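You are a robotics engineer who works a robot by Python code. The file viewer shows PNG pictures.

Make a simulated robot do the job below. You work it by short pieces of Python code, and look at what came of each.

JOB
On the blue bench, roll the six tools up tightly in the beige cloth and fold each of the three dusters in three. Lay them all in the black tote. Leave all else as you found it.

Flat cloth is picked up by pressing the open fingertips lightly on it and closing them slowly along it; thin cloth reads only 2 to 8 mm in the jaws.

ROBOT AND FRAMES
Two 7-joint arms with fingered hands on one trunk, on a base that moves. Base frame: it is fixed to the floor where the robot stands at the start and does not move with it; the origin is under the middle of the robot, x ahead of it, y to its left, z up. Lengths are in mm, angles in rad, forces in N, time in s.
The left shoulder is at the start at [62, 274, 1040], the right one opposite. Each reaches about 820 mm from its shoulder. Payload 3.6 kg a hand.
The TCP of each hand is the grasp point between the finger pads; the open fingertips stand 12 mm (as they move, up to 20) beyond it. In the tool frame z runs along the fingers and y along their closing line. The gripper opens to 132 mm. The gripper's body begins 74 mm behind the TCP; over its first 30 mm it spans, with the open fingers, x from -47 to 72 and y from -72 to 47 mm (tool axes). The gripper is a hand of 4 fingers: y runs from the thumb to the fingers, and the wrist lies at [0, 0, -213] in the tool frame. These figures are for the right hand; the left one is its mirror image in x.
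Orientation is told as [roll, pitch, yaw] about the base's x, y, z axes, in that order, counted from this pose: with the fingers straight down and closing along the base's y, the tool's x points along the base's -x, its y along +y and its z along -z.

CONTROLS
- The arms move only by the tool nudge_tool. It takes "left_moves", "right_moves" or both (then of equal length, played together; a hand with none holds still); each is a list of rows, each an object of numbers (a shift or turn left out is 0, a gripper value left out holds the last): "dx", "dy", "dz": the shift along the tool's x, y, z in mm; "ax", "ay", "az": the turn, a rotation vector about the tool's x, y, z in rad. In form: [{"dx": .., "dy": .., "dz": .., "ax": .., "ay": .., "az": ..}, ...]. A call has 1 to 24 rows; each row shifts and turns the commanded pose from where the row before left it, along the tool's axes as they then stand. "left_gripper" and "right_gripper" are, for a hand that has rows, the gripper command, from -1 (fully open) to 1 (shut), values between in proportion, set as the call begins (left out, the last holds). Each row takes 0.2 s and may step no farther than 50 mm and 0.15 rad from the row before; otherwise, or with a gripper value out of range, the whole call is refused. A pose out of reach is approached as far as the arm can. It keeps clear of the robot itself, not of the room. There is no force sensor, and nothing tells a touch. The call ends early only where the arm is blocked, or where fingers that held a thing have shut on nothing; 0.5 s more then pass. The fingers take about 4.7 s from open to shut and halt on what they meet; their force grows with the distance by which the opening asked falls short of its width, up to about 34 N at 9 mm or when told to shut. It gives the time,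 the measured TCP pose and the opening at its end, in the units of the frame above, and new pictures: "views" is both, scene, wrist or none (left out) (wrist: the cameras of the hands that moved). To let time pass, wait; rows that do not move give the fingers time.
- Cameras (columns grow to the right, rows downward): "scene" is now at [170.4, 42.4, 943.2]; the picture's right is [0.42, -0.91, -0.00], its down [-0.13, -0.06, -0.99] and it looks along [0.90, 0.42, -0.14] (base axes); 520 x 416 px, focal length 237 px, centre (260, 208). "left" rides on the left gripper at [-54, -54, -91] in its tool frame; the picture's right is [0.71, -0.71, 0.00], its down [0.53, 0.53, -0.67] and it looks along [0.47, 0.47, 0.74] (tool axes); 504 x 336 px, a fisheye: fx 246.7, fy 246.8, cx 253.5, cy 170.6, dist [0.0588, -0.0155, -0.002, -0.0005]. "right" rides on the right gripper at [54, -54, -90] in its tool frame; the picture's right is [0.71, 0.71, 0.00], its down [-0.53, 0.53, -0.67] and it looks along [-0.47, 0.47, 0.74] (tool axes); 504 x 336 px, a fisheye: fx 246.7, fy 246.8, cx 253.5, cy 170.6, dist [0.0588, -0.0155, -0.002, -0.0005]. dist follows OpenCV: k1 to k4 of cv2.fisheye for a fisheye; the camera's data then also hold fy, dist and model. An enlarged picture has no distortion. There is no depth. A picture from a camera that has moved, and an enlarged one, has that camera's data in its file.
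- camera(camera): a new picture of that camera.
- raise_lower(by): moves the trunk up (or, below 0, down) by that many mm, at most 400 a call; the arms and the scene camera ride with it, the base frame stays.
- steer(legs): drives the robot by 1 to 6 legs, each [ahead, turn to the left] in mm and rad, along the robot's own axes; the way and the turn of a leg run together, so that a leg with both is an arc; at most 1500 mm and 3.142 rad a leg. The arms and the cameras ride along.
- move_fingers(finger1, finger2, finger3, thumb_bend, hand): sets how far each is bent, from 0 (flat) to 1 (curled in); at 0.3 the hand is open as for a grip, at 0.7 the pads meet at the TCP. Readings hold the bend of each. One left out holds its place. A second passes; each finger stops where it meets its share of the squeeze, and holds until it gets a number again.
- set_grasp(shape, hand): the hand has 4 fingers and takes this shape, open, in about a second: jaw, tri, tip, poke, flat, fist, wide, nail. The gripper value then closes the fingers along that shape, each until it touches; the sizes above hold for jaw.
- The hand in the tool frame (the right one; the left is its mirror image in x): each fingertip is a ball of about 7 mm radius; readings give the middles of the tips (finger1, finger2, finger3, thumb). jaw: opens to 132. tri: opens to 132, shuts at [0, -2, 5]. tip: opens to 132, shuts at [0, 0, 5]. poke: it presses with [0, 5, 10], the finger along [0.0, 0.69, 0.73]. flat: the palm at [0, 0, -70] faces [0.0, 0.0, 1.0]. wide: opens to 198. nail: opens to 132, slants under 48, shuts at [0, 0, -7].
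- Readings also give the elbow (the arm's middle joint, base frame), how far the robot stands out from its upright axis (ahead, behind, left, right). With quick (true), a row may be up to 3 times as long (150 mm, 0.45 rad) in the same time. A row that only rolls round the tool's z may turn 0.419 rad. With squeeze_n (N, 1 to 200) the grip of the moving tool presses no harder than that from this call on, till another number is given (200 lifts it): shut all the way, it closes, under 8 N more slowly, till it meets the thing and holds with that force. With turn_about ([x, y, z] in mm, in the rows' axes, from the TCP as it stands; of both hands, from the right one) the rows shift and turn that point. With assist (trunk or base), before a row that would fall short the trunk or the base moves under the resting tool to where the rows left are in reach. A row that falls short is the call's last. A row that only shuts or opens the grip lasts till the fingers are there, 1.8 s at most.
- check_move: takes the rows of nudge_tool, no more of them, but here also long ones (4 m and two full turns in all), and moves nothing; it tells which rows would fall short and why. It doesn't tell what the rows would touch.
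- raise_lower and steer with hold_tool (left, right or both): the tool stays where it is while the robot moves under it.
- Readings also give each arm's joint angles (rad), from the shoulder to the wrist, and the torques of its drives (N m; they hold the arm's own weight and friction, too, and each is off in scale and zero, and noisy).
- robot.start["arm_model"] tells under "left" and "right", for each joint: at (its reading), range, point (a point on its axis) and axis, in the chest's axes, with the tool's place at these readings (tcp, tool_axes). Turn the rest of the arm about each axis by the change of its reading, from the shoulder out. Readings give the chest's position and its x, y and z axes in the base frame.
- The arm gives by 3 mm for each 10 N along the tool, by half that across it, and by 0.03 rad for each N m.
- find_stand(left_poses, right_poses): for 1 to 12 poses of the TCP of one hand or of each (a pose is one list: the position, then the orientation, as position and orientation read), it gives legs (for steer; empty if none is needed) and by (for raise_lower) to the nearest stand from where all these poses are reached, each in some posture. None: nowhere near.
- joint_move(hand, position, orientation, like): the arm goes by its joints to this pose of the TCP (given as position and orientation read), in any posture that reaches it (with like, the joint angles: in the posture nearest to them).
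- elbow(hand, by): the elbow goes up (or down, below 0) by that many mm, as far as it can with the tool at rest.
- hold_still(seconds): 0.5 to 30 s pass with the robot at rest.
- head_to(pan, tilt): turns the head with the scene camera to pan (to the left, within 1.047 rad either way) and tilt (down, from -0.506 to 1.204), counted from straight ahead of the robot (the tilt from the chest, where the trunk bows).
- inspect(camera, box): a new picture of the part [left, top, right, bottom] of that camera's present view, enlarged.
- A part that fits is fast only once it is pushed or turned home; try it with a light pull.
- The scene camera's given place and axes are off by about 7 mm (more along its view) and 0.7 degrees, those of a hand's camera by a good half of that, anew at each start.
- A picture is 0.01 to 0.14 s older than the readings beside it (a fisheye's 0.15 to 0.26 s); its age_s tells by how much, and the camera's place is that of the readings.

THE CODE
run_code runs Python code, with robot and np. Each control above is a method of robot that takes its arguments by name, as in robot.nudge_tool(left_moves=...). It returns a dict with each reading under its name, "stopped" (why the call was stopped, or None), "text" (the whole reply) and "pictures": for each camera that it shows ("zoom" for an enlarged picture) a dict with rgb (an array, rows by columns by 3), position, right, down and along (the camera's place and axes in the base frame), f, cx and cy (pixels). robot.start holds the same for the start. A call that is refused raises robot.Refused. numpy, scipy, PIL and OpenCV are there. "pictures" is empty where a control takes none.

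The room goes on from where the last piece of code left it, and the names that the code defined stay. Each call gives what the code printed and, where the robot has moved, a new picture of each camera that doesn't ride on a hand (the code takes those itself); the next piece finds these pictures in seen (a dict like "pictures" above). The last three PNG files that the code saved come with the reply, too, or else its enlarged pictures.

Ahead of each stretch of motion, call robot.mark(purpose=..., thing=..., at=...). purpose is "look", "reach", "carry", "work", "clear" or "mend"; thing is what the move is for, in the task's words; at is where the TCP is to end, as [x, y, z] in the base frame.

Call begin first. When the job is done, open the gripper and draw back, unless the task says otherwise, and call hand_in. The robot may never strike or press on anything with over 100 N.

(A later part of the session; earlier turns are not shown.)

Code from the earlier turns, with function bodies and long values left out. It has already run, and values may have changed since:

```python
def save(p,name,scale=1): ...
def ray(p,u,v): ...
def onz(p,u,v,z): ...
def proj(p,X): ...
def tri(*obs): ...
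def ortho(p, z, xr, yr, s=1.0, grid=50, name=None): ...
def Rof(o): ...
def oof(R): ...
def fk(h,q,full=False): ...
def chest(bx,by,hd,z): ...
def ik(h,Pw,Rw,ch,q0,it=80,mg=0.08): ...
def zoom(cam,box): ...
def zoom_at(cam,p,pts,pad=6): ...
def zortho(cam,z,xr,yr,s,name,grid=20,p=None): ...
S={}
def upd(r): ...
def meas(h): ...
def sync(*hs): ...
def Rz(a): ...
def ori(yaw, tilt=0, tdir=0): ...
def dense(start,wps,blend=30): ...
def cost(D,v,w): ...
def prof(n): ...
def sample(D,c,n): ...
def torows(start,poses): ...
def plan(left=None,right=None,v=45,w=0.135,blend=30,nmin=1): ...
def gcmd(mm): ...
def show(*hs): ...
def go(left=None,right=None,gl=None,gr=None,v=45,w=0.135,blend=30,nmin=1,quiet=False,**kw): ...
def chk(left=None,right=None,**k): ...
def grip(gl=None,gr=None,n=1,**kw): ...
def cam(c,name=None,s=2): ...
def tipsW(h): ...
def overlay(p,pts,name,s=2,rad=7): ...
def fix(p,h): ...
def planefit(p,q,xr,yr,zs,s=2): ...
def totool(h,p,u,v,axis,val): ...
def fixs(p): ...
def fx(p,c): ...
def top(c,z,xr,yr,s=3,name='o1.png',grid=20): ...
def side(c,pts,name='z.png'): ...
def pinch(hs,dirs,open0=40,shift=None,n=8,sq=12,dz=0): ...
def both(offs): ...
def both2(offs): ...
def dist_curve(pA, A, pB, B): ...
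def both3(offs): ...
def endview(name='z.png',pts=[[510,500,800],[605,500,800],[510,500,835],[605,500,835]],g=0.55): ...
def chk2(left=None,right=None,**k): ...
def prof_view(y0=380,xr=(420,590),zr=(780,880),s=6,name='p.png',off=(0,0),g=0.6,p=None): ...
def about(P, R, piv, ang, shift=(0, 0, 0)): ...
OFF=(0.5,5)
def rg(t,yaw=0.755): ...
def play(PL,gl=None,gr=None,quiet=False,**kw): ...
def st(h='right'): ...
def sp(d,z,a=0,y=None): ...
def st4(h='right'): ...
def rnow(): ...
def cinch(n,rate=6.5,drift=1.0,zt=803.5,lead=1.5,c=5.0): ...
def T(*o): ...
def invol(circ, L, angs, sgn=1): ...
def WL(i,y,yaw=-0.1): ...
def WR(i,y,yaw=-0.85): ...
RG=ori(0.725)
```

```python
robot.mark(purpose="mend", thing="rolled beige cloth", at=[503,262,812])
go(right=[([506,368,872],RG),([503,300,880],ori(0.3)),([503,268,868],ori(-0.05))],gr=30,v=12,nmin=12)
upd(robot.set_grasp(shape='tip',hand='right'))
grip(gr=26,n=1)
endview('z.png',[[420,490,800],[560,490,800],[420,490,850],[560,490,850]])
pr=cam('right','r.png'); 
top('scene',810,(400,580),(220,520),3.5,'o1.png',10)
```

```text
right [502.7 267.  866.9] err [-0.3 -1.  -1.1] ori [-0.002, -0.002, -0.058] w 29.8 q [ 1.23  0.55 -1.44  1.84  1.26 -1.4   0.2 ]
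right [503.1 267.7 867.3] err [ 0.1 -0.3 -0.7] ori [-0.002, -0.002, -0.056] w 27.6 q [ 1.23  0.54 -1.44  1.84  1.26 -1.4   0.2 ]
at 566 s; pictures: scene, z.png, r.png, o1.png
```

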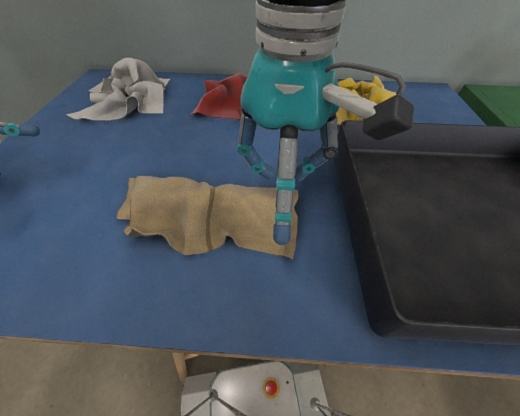

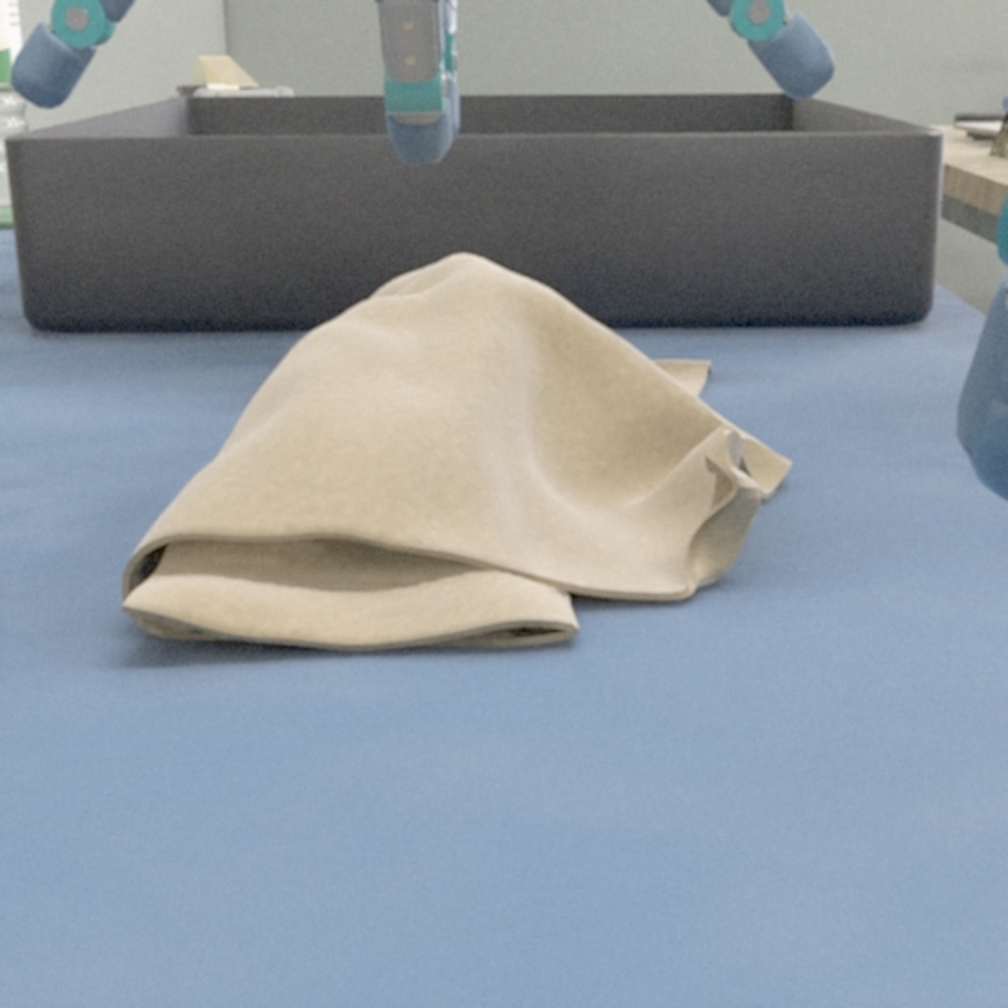

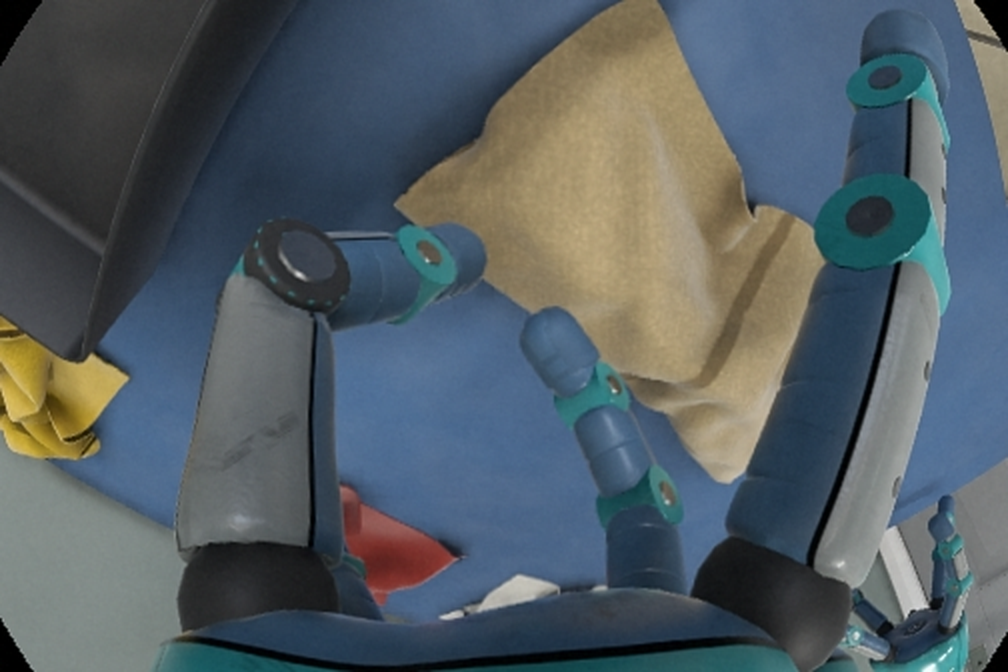

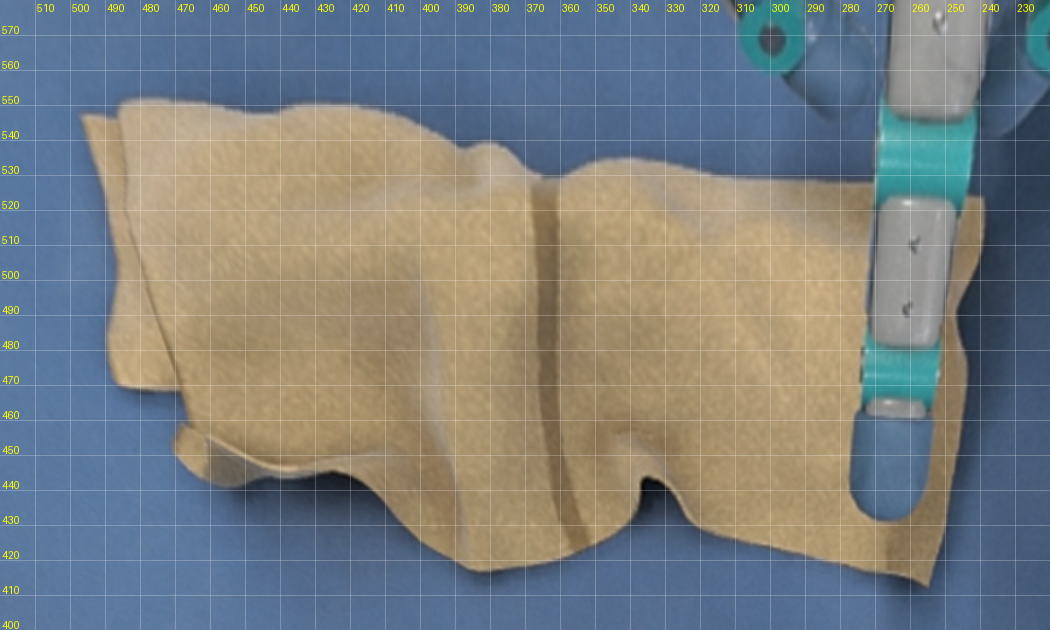

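```python
Lw=[([490,630,875],ori(1.6,0.3,-1.62)),([470,540,880],ori(0.6)),([462,470,858],ori(0.0))]
Rw=[([485,266,868],ori(-0.1)),([455,262,862],ori(-0.2)),([436,260,845],ori(-0.2))]
print(chk2(Lw,Rw))
robot.mark(purpose="reach", thing="beige cloth", at=[436,260,810])
go(left=Lw,right=Rw,gl=26,gr=24,v=18,w=0.15)
pl=cam('left','l.png'); pr=cam('right'); p=cam('scene')
ortho(fix(pr,'right'),801,(400,520),(220,330),6,10,'o2.png')
zs=zoom_at('scene',p,[[420,500,800],[420,400,800],[520,500,830],[520,400,830]]); save(zs,'z1.png',2)
```

```text
every row is in reach
left [462.1 470.5 857.7] err [ 0.1  0.5 -0.3] ori [-0.002, 0.004, 0.002] w 27.2 q [ 1.19  0.74 -1.48  1.98 -1.91  1.34 -0.21]
right [435.9 260.1 844.3] err [-0.1  0.1 -0.7] ori [-0.002, -0.002, -0.199] w 23.8 q [ 1.15  0.51 -1.49  2.02  1.12 -1.44  0.54]
at 570 s; pictures: scene, l.png, o2.png, z1.png
```

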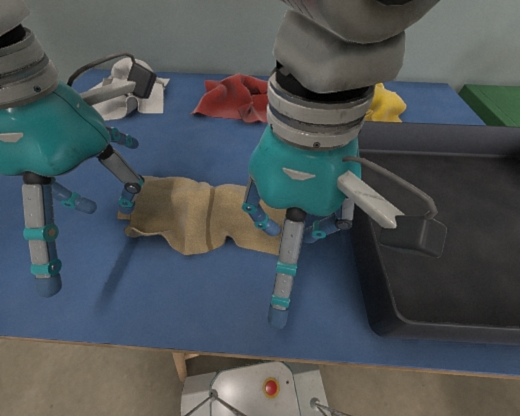

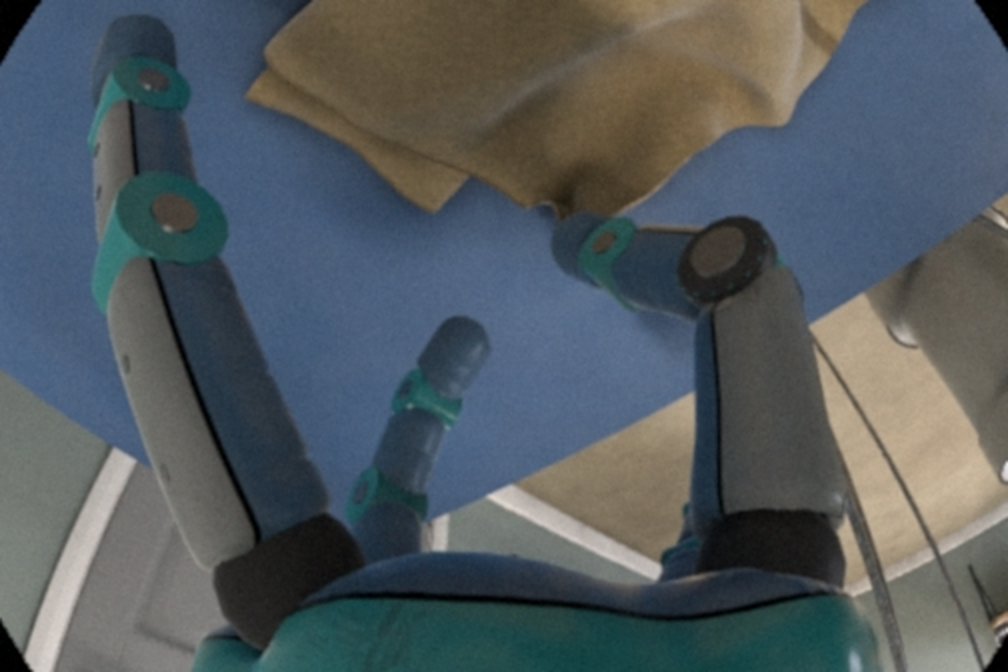

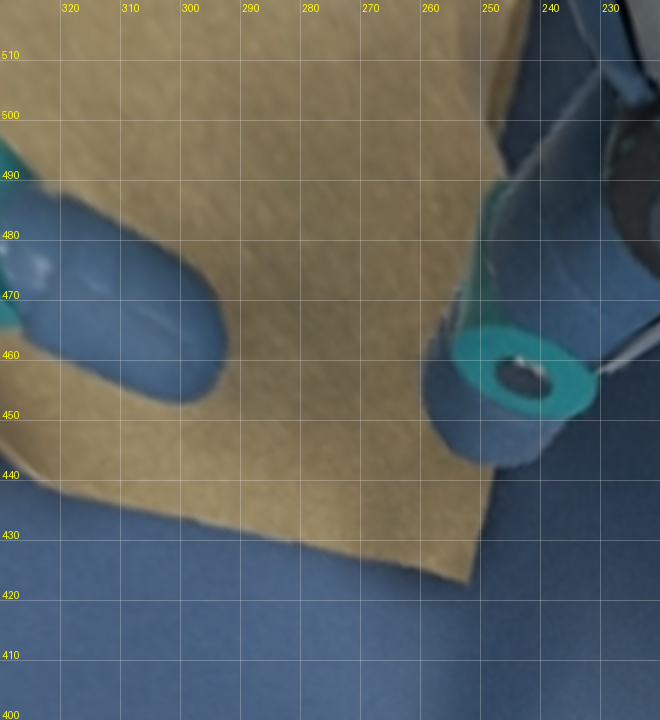

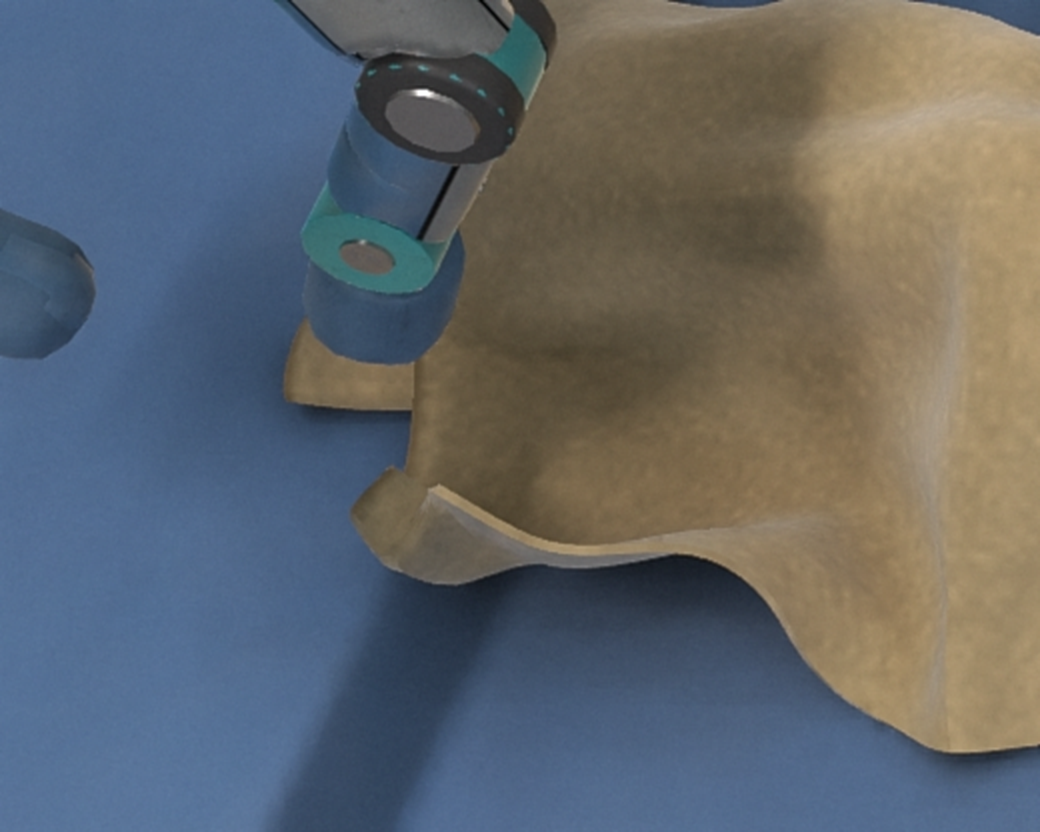

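```python
RLt=ori(0.4); RRt=ori(-0.4)
go(left=[([456,460,838],RLt),([456,458,815],RLt)],right=[([436,258,828],RRt),([436,258,809],RRt)],v=14,blend=6)
grip(gl=0,gr=0,n=6,squeeze_n=12)
robot.mark(purpose="mend", thing="beige cloth", at=[428,250,835])
go(left=[([453,461,828],RLt),([444,474,842],RLt)],right=[([435,257,820],RRt),([431,253,838],RRt)],v=8,blend=4)
print(S['left_bend'],S['right_bend'])
pl=cam('left','l.png'); pr=cam('right','r.png'); p=cam('scene','s.png')
```

```text
left [456.2 457.8 814.7] err [ 0.2 -0.2 -0.3] ori [-0.002, 0.0, 0.4] w 27.2 q [ 1.1   0.66 -1.5   1.91 -2.02  1.32  0.2 ]
right [435.6 258.4 809.1] err [-0.4  0.4  0.1] ori [0.0, 0.002, -0.403] w 24.2 q [ 1.06  0.49 -1.51  1.95  1.04 -1.41  0.7 ]
left [456.2 457.3 817.5] err [ 0.2 -0.7  2.5] ori [-0.002, -0.002, 0.4] w 0.0 q [ 1.1   0.66 -1.5   1.91 -2.01  1.32  0.2 ]
right [436.1 258.6 810.7] err [0.1 0.6 1.7] ori [0.002, 0.002, -0.403] w 0.0 q [ 1.07  0.49 -1.51  1.95  1.04 -1.42  0.7 ]
left [443.8 473.4 842.1] err [-0.2 -0.6  0.1] ori [-0.004, 0.0, 0.398] w 0.0 q [ 1.12  0.75 -1.48  2.03 -1.99  1.35  0.22]
right [430.7 253.  838. ] err [-0.3  0.   0. ] ori [-0.002, 0.003, -0.405] w 0.0 q [ 1.1   0.52 -1.47  2.03  1.08 -1.46  0.74]
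[0.28, 0.66, 0.28, 0.7] [0.17, 0.69, 0.27, 0.7]
at 579 s; pictures: scene, l.png, r.png, s.png
```

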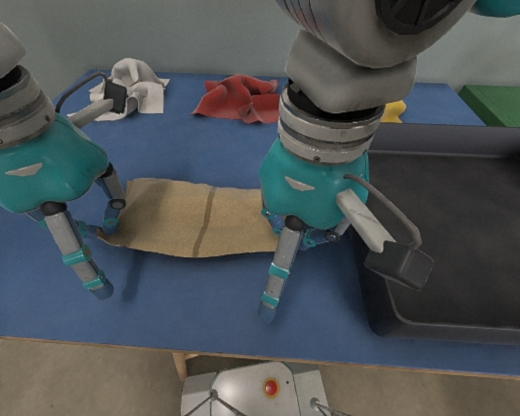

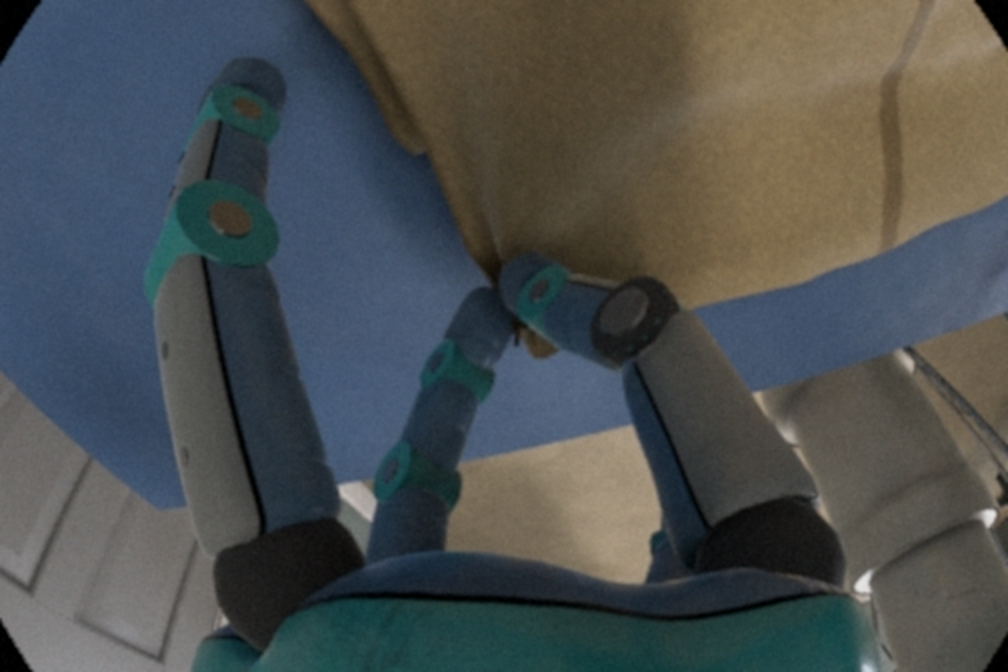

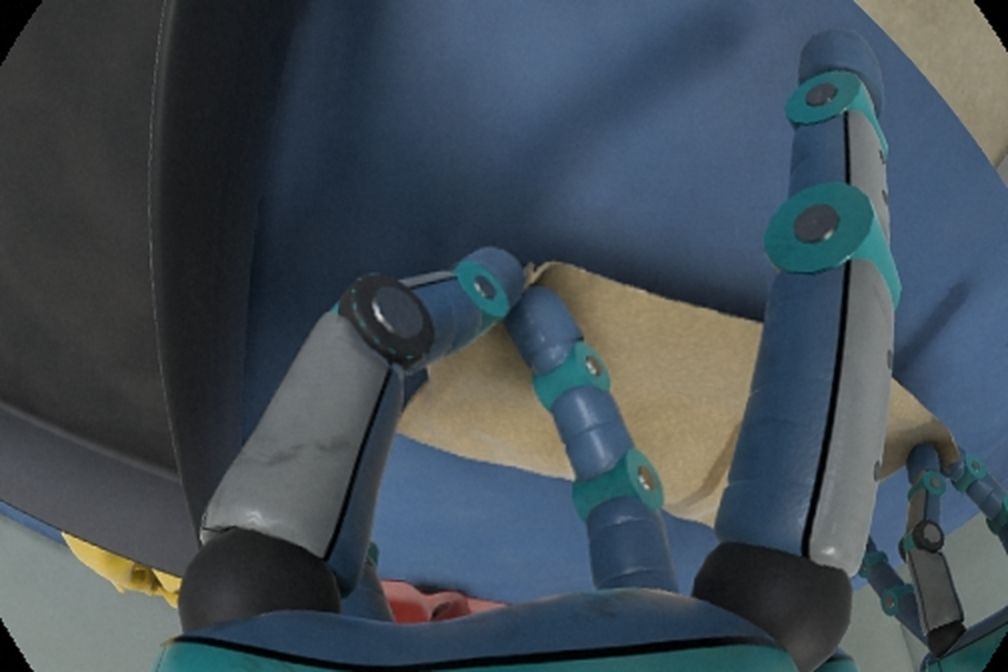

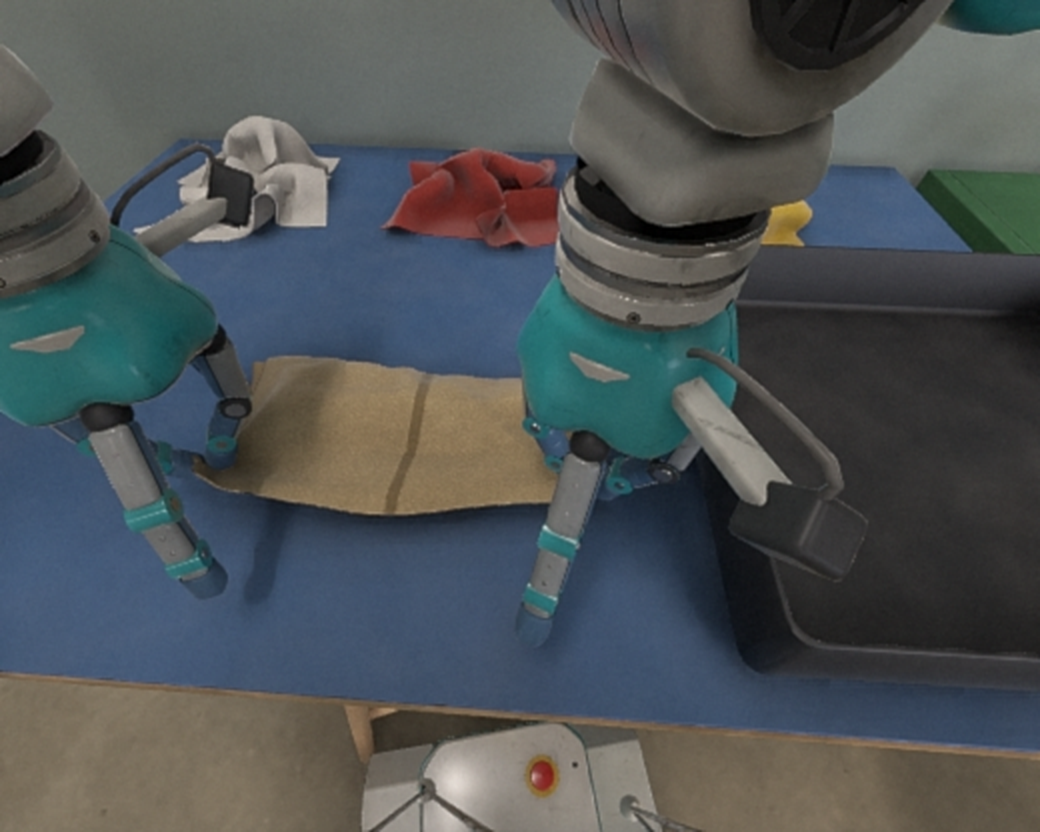

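```python
go(left=[([437,480,838],ori(0.3)),([438,481,820],ori(0.25))],right=[([427,252,834],RRt),([429,252,815],RRt)],v=8,blend=4)
robot.mark(purpose="clear", thing="beige cloth", at=[425,252,850])
grip(gl=26,gr=24,n=3)
RE=ori(2.3,0.48,-1.62)
Lw=[([434,490,845],ori(0.3)),([445,570,875],ori(0.8)),([480,640,870],ori(1.6,0.3,-1.62)),([497,650,848],RE)]
Rw=[([425,254,848],RRt),([440,285,885],ori(0.1)),([480,345,895],ori(0.9)),([503,370,885],ori(1.5))]
robot.mark(purpose="reach", thing="rolled beige cloth", at=[503,370,812])
go(left=Lw,right=Rw,gl=110,gr=84,v=22,w=0.15)
endview('z.png',[[420,490,800],[560,490,800],[420,490,850],[560,490,850]])
pr=cam('right','r.png')
top('scene',810,(400,580),(220,520),3.5,'o1.png',10)
```

```text
left [438.5 479.7 820.4] err [ 0.5 -1.3  0.4] ori [-0.005, 0.0, 0.253] w 0.0 q [ 1.1   0.75 -1.52  2.01 -2.03  1.3   0.07]
right [429.1 253.1 814.6] err [ 0.1  1.1 -0.4] ori [0.002, 0.003, -0.405] w 0.0 q [ 1.06  0.51 -1.5   1.99  1.03 -1.43  0.72]
left [438.2 481.1 820.1] err [0.2 0.1 0.1] ori [0.0, 0.0, 0.255] w 27.6 q [ 1.1   0.75 -1.52  2.01 -2.03  1.3   0.07]
right [428.9 251.9 814.8] err [-0.1 -0.1 -0.2] ori [-0.002, 0.002, -0.405] w 25.4 q [ 1.06  0.51 -1.51  1.99  1.03 -1.43  0.72]
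left [496.8 650.  847.9] err [-0.2  0.  -0.1] ori [0.349, 0.338, 2.361] w 106.8 q [ 0.85  1.19 -1.2   1.62 -1.27  1.04  0.97]
right [503.2 369.6 884.1] err [ 0.2 -0.4 -0.9] ori [0.002, 0.004, 1.494] w 83.0 q [ 1.42  0.26 -1.49  1.52  1.41 -1.35 -1.35]
at 586 s; pictures: scene, z.png, r.png, o1.png
```

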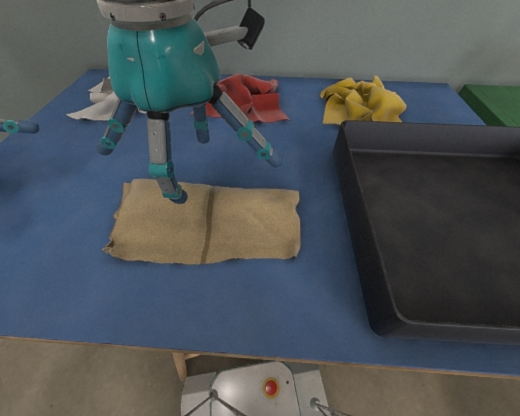

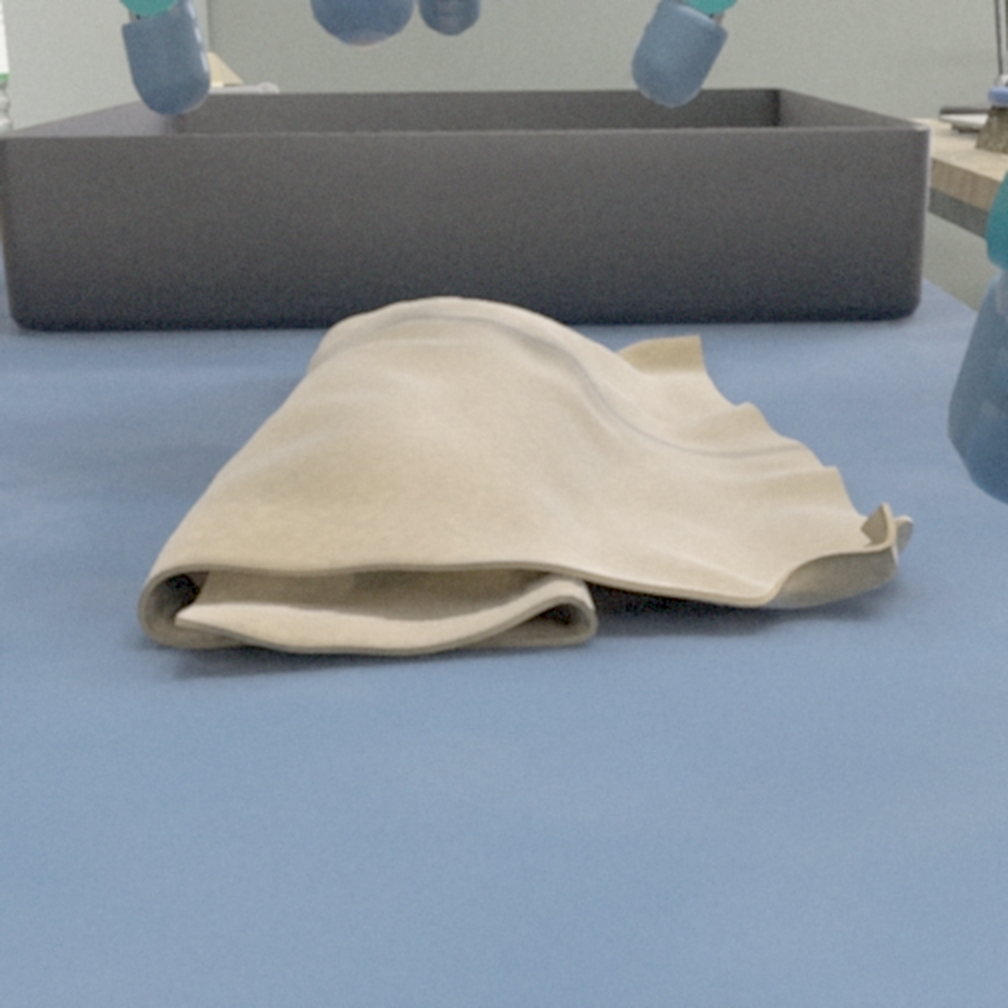

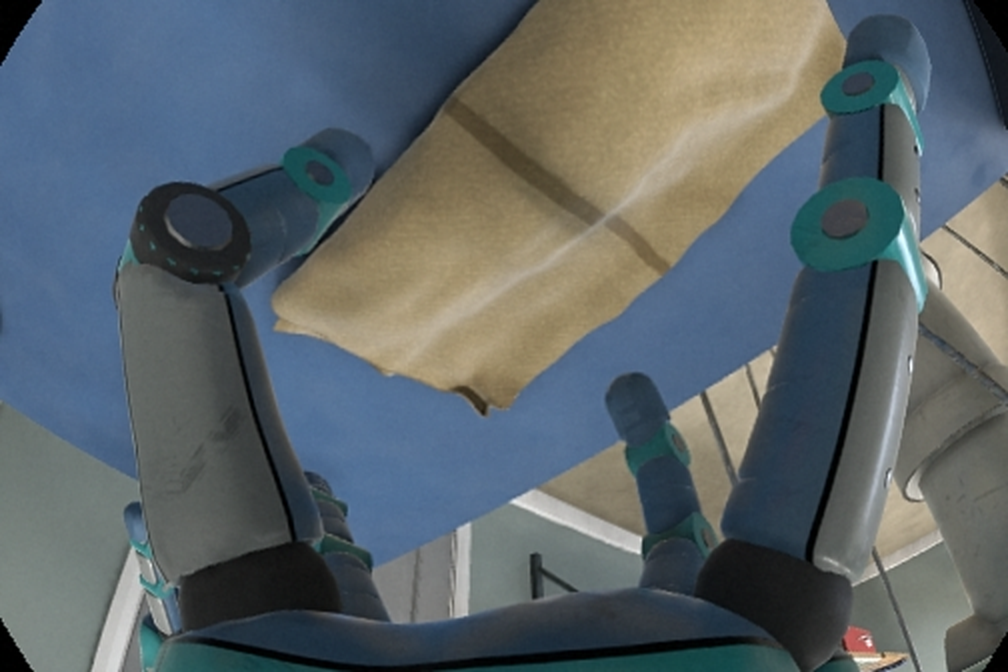

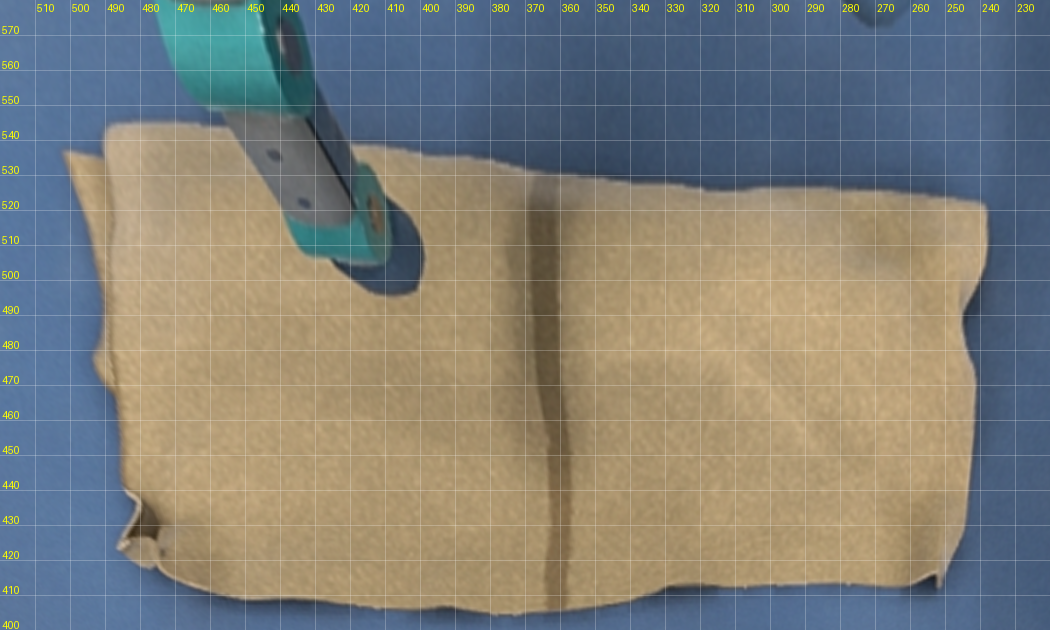

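```python
ortho(fix(pr,'right'),810,(400,580),(260,520),4,10,'o1.png')
prof_view(370,(400,580),(780,880),6,'p.png',OFF)
print(S['right_bend'],tipsW('right'))
```

```text
[0.08, 0.45, 0.06, 0.45] [[495.641 276.428 890.075]
 [455.223 373.173 879.497]
 [510.943 464.815 891.117]
 [550.724 365.62  878.606]]
at 586 s; pictures: o1.png, p.png
```

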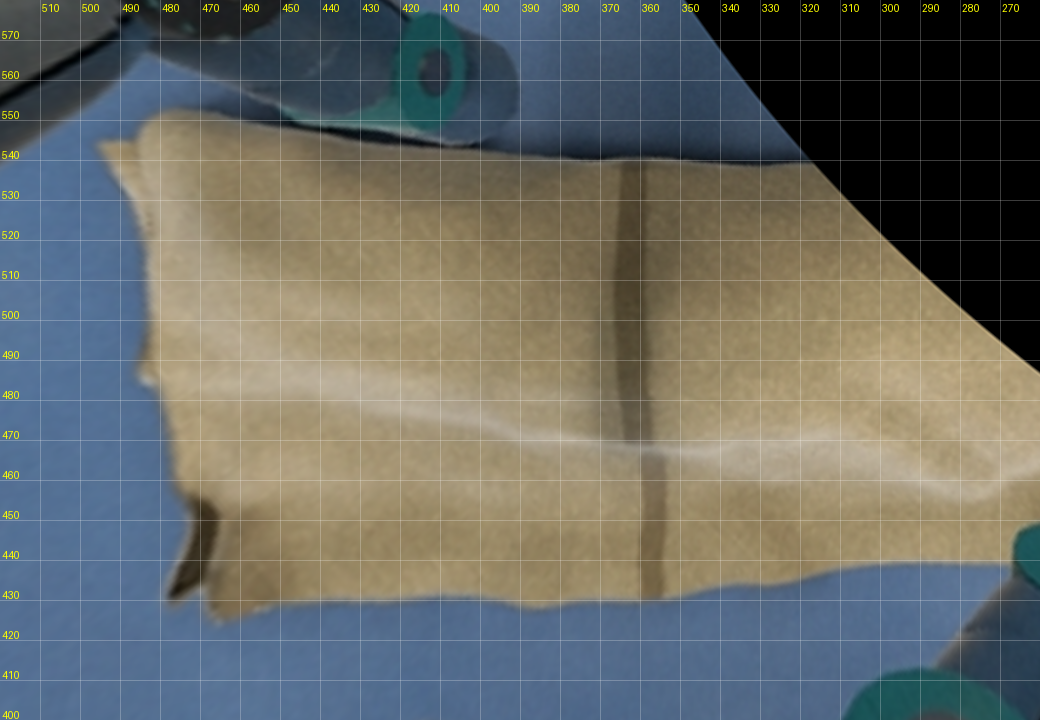

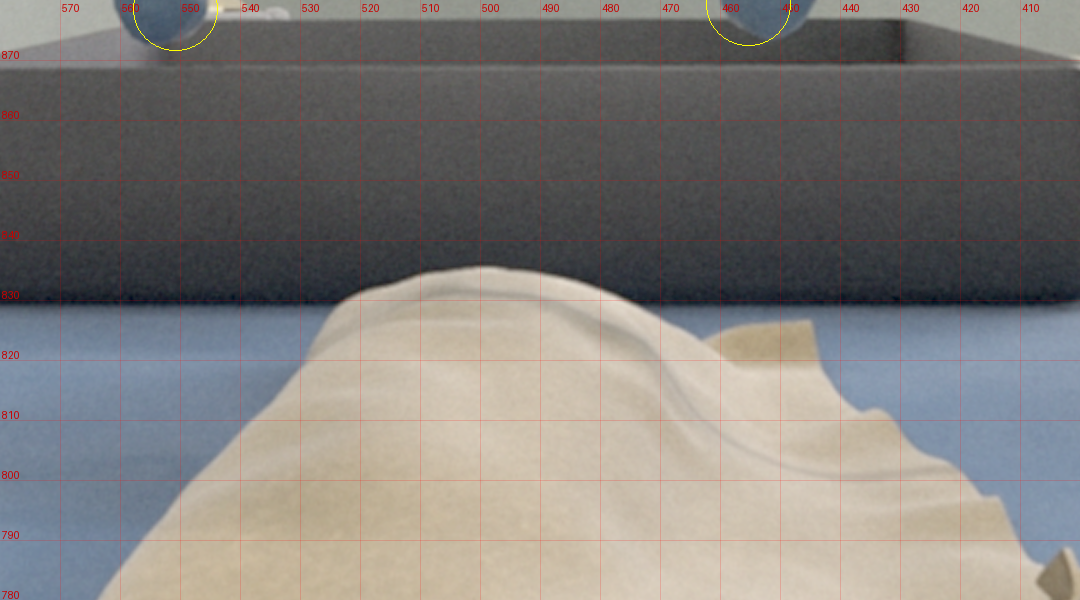

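```python
RH=ori(1.50)
go(right=[([505,372,850],RH)],gr=79,v=20,squeeze_n=14)
upd(robot.move_fingers(finger1=0,finger3=0,hand='right'))
go(right=[([505.5,372,825],RH),([505.5,372,811],RH)],v=12,blend=5)
print(tipsW('right'),S['right_bend'])
endview('z0.png',[[420,490,800],[560,490,800],[420,490,850],[560,490,850]])
upd(robot.move_fingers(finger2=0.56,thumb_bend=0.56,hand='right'))
print(tipsW('right'),S['right_bend'])
endview('z.png',[[420,490,800],[560,490,800],[420,490,850],[560,490,850]])
p=cam('scene','s.png')
```

```text
right [504.9 371.7 848.7] err [-0.1 -0.3 -1.3] ori [0.002, 0.004, 1.494] w 78.8 q [ 1.37  0.21 -1.53  1.44  1.36 -1.3  -1.38]
right [505.8 371.9 811.8] err [ 0.3 -0.1  0.8] ori [0.0, 0.003, 1.497] w 87.6 q [ 1.31  0.17 -1.57  1.36  1.32 -1.25 -1.42]
[[499.184 281.057 817.573]
 [459.662 375.798 806.999]
 [512.632 462.958 816.426]
 [551.637 367.994 806.402]] [0.1, 0.46, 0.1, 0.46]
[[498.911 279.975 817.176]
 [473.971 373.937 806.001]
 [512.499 463.772 816.523]
 [537.165 370.165 805.398]] [0.09, 0.54, 0.09, 0.56]
at 591 s; pictures: scene, z0.png, z.png, s.png
```

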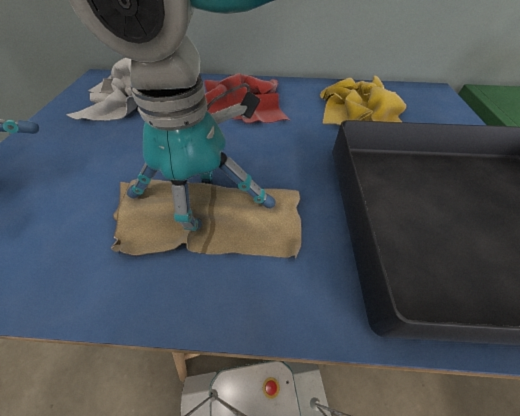

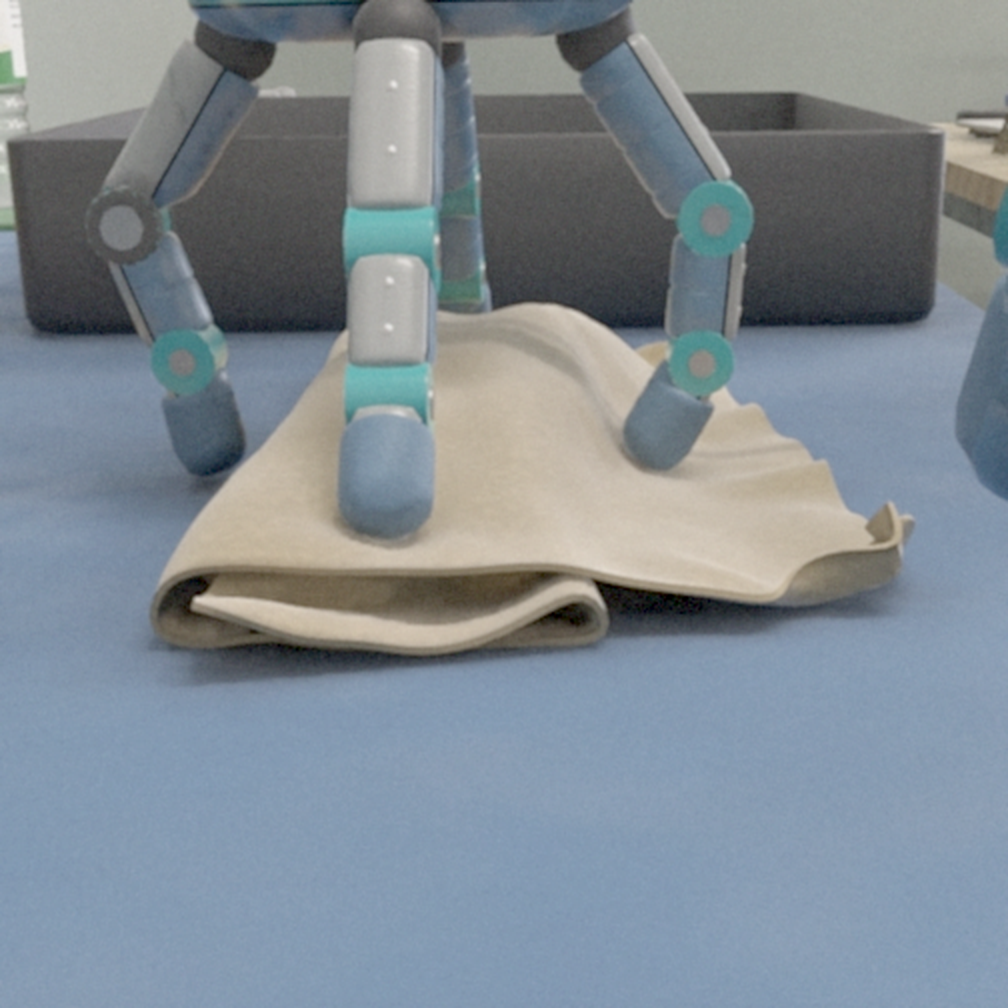

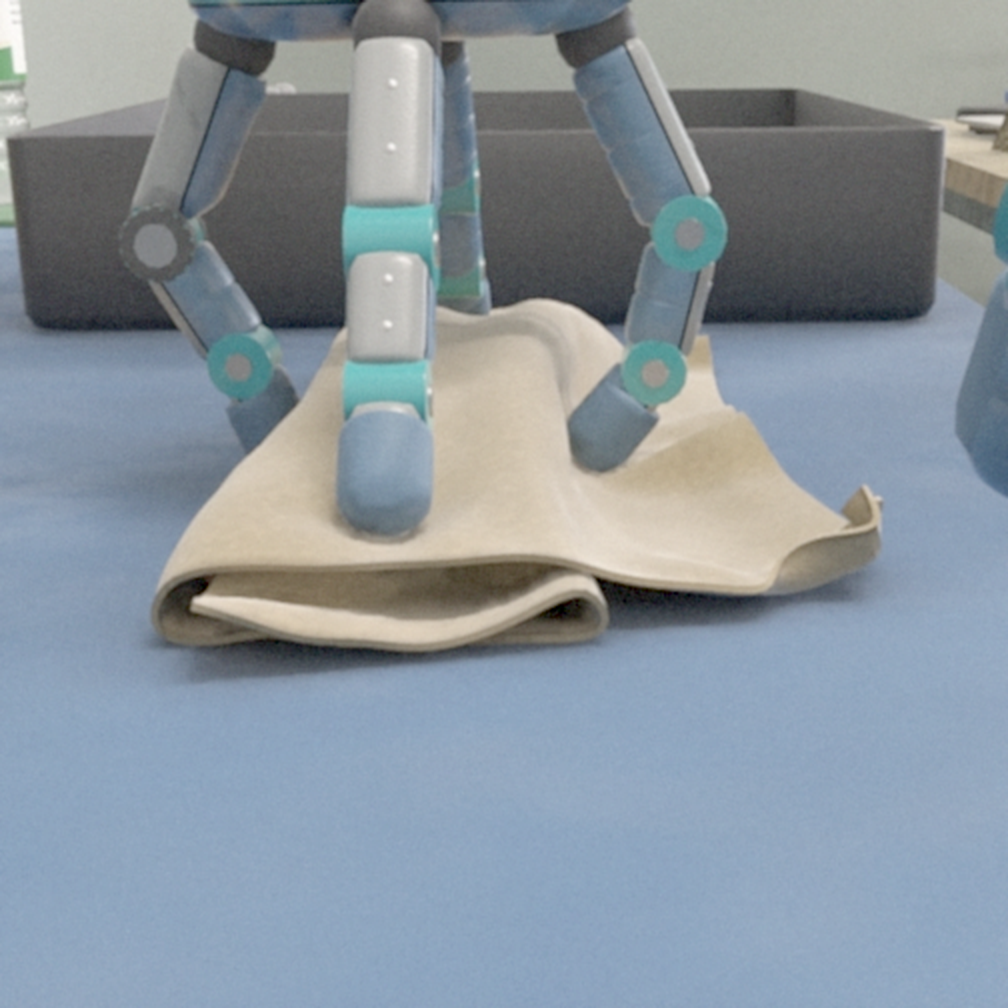

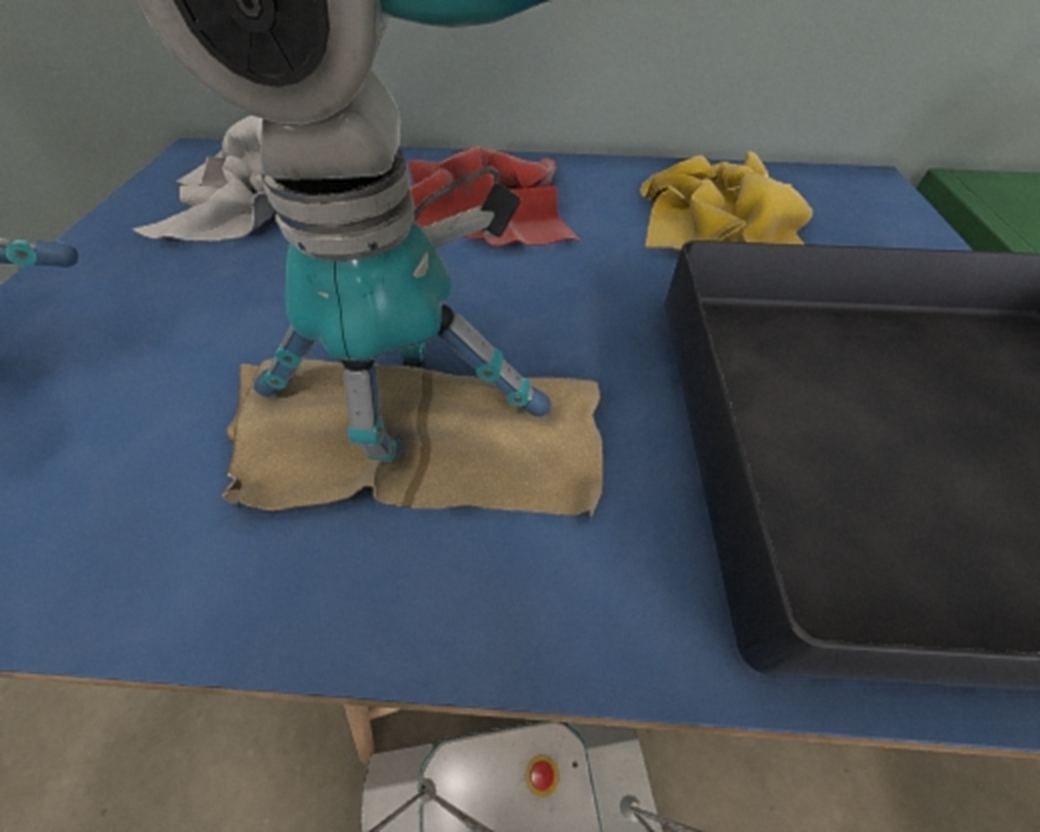

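```python
r=robot.move_fingers(finger2=0.60,thumb_bend=0.60,hand='right'); upd(r)
print(r['text'][:500])
print(tipsW('right'),S['right_bend'])
endview('z.png',[[420,490,800],[560,490,800],[420,490,850],[560,490,850]])
pr=cam('right','r.png')
p=cam('scene','s.png')
```

```text
time: 592.2
left_position: [496.5, 650.0, 848.2]
left_orientation: [0.347, 0.339, 2.358]
left_gripper_width: 106.8
left_shape: tip
left_bend: [0.08, 0.37, 0.06, 0.38]
left_fingertips: [[-93.2, -0.4, -6.2], [-0.2, 60.4, 5.2], [94.3, -0.1, -9.1], [-0.7, -61.5, 5.2]]
left_joint angles: [0.85, 1.19, -1.201, 1.623, -1.271, 1.038, 0.967]
left_joint torques: [9.73, 8.93, 4.88, 1.1, 0.18, -0.15, -0.16]
left_elbow: [250.9, 842.0, 1152.0]
right_position: [505.3, 371.9, 811.5]
right_orientation: [0.002, 0.
[[498.97  279.154 817.649]
 [474.701 374.576 804.559]
 [512.166 463.48  816.457]
 [532.932 370.151 804.142]] [0.08, 0.55, 0.09, 0.59]
at 592 s; pictures: scene, z.png, r.png, s.png
```

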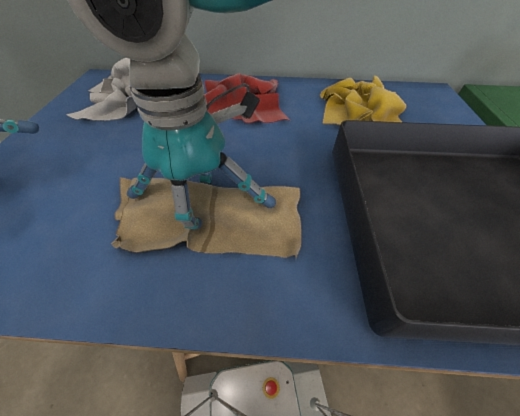

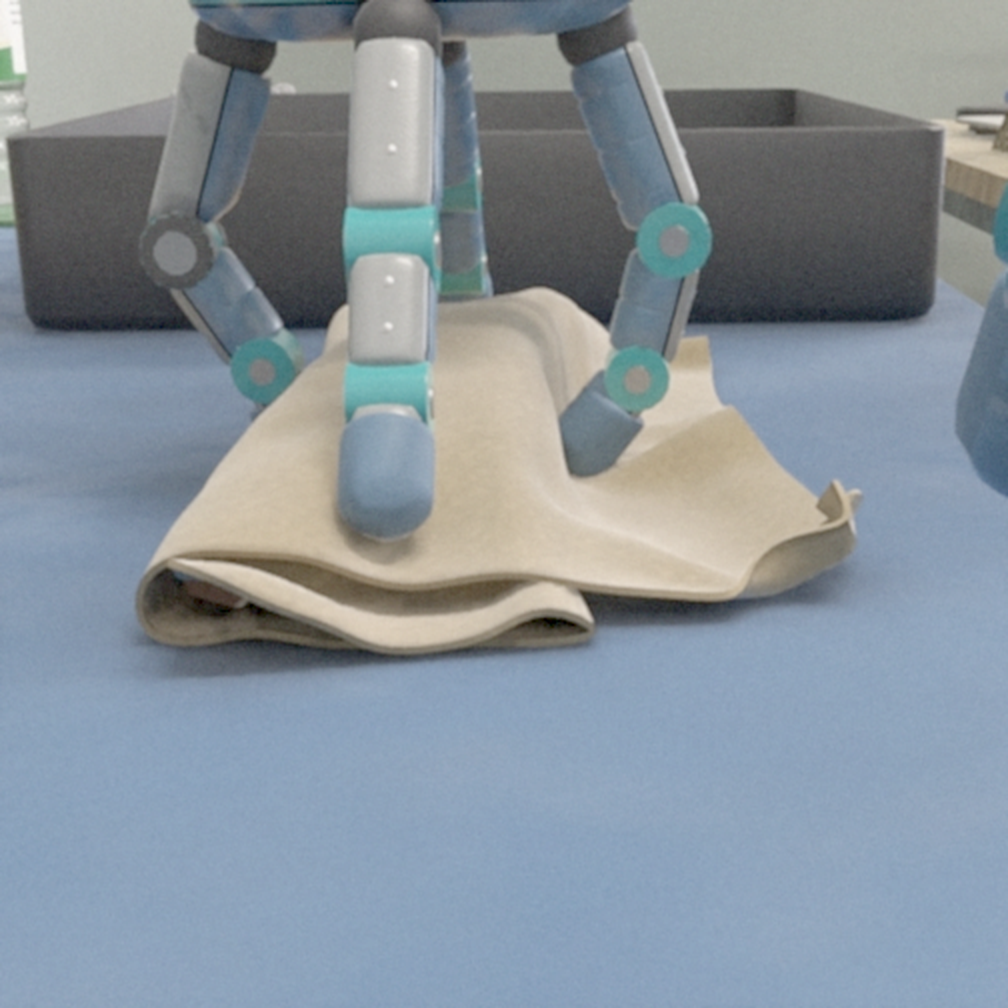

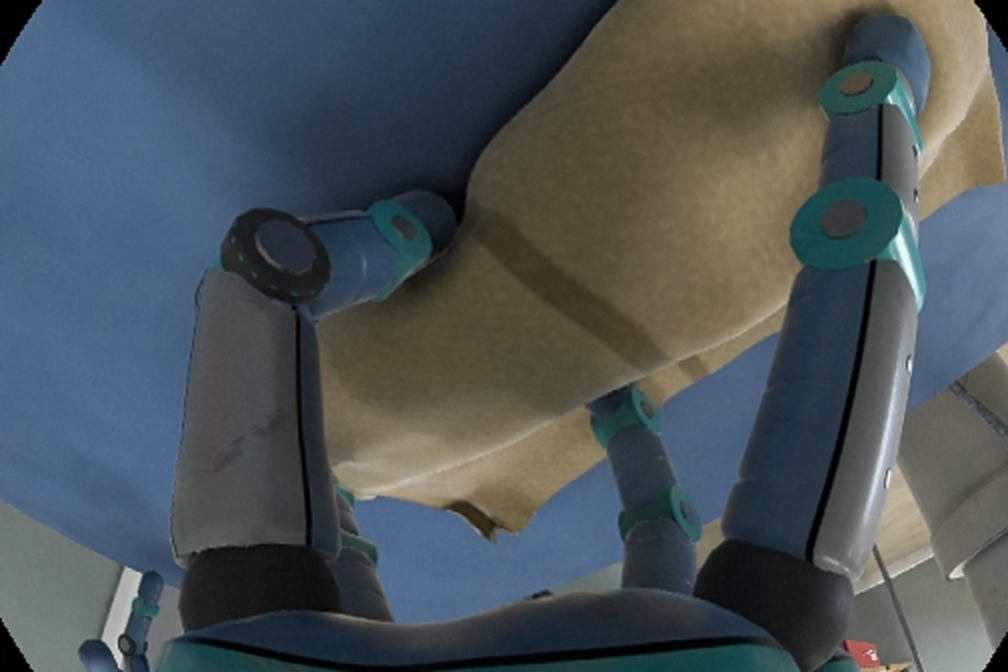

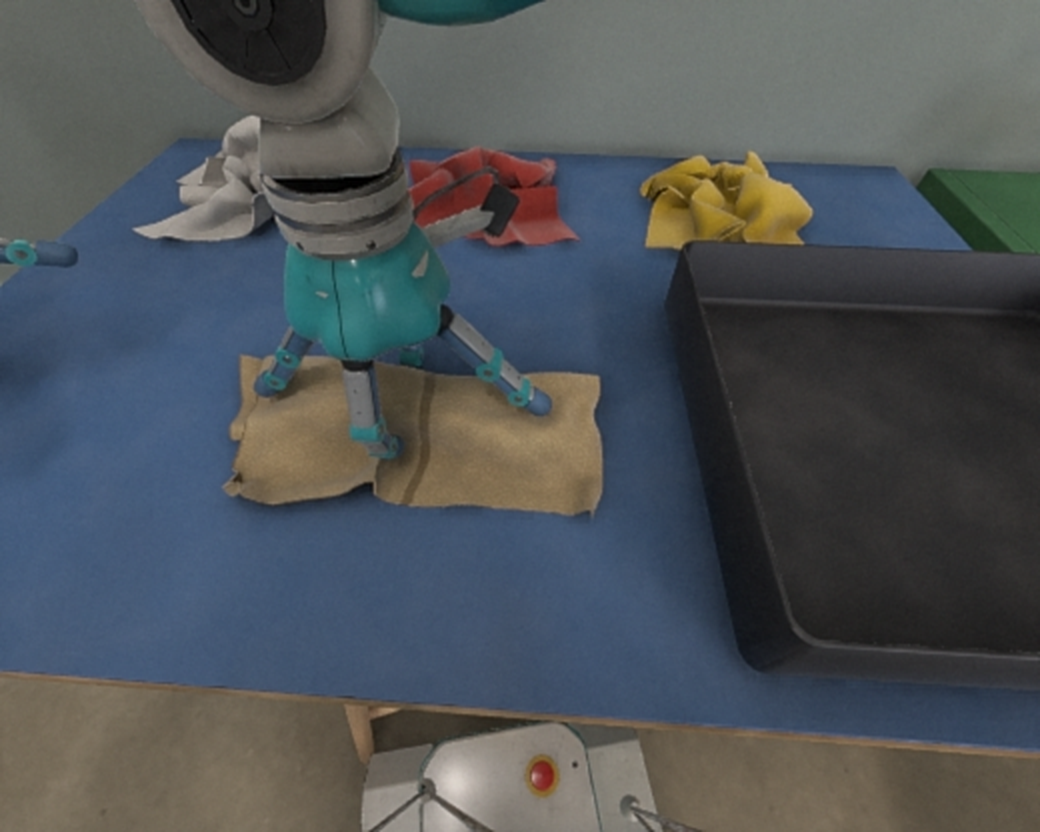

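```python
robot.mark(purpose="carry", thing="rolled beige cloth", at=[420,22,820])
go(right=[([505.5,372,830],RH)],v=4)
print(tipsW('right'),S['right_bend'])
endview('z.png',[[420,490,800],[560,490,800],[420,490,850],[560,490,850]])
pr=cam('right','r.png')
p=cam('scene','s.png')
```

```text
right [505.5 371.6 829. ] err [ 0.  -0.4 -1. ] ori [0.002, 0.003, 1.494] w 81.2 q [ 1.33  0.19 -1.55  1.4   1.34 -1.28 -1.4 ]
[[497.817 279.435 834.779]
 [481.757 373.41  823.248]
 [512.456 463.153 834.325]
 [529.545 370.132 822.551]] [0.08, 0.6, 0.09, 0.6]
at 594 s; pictures: scene, z.png, r.png, s.png
```

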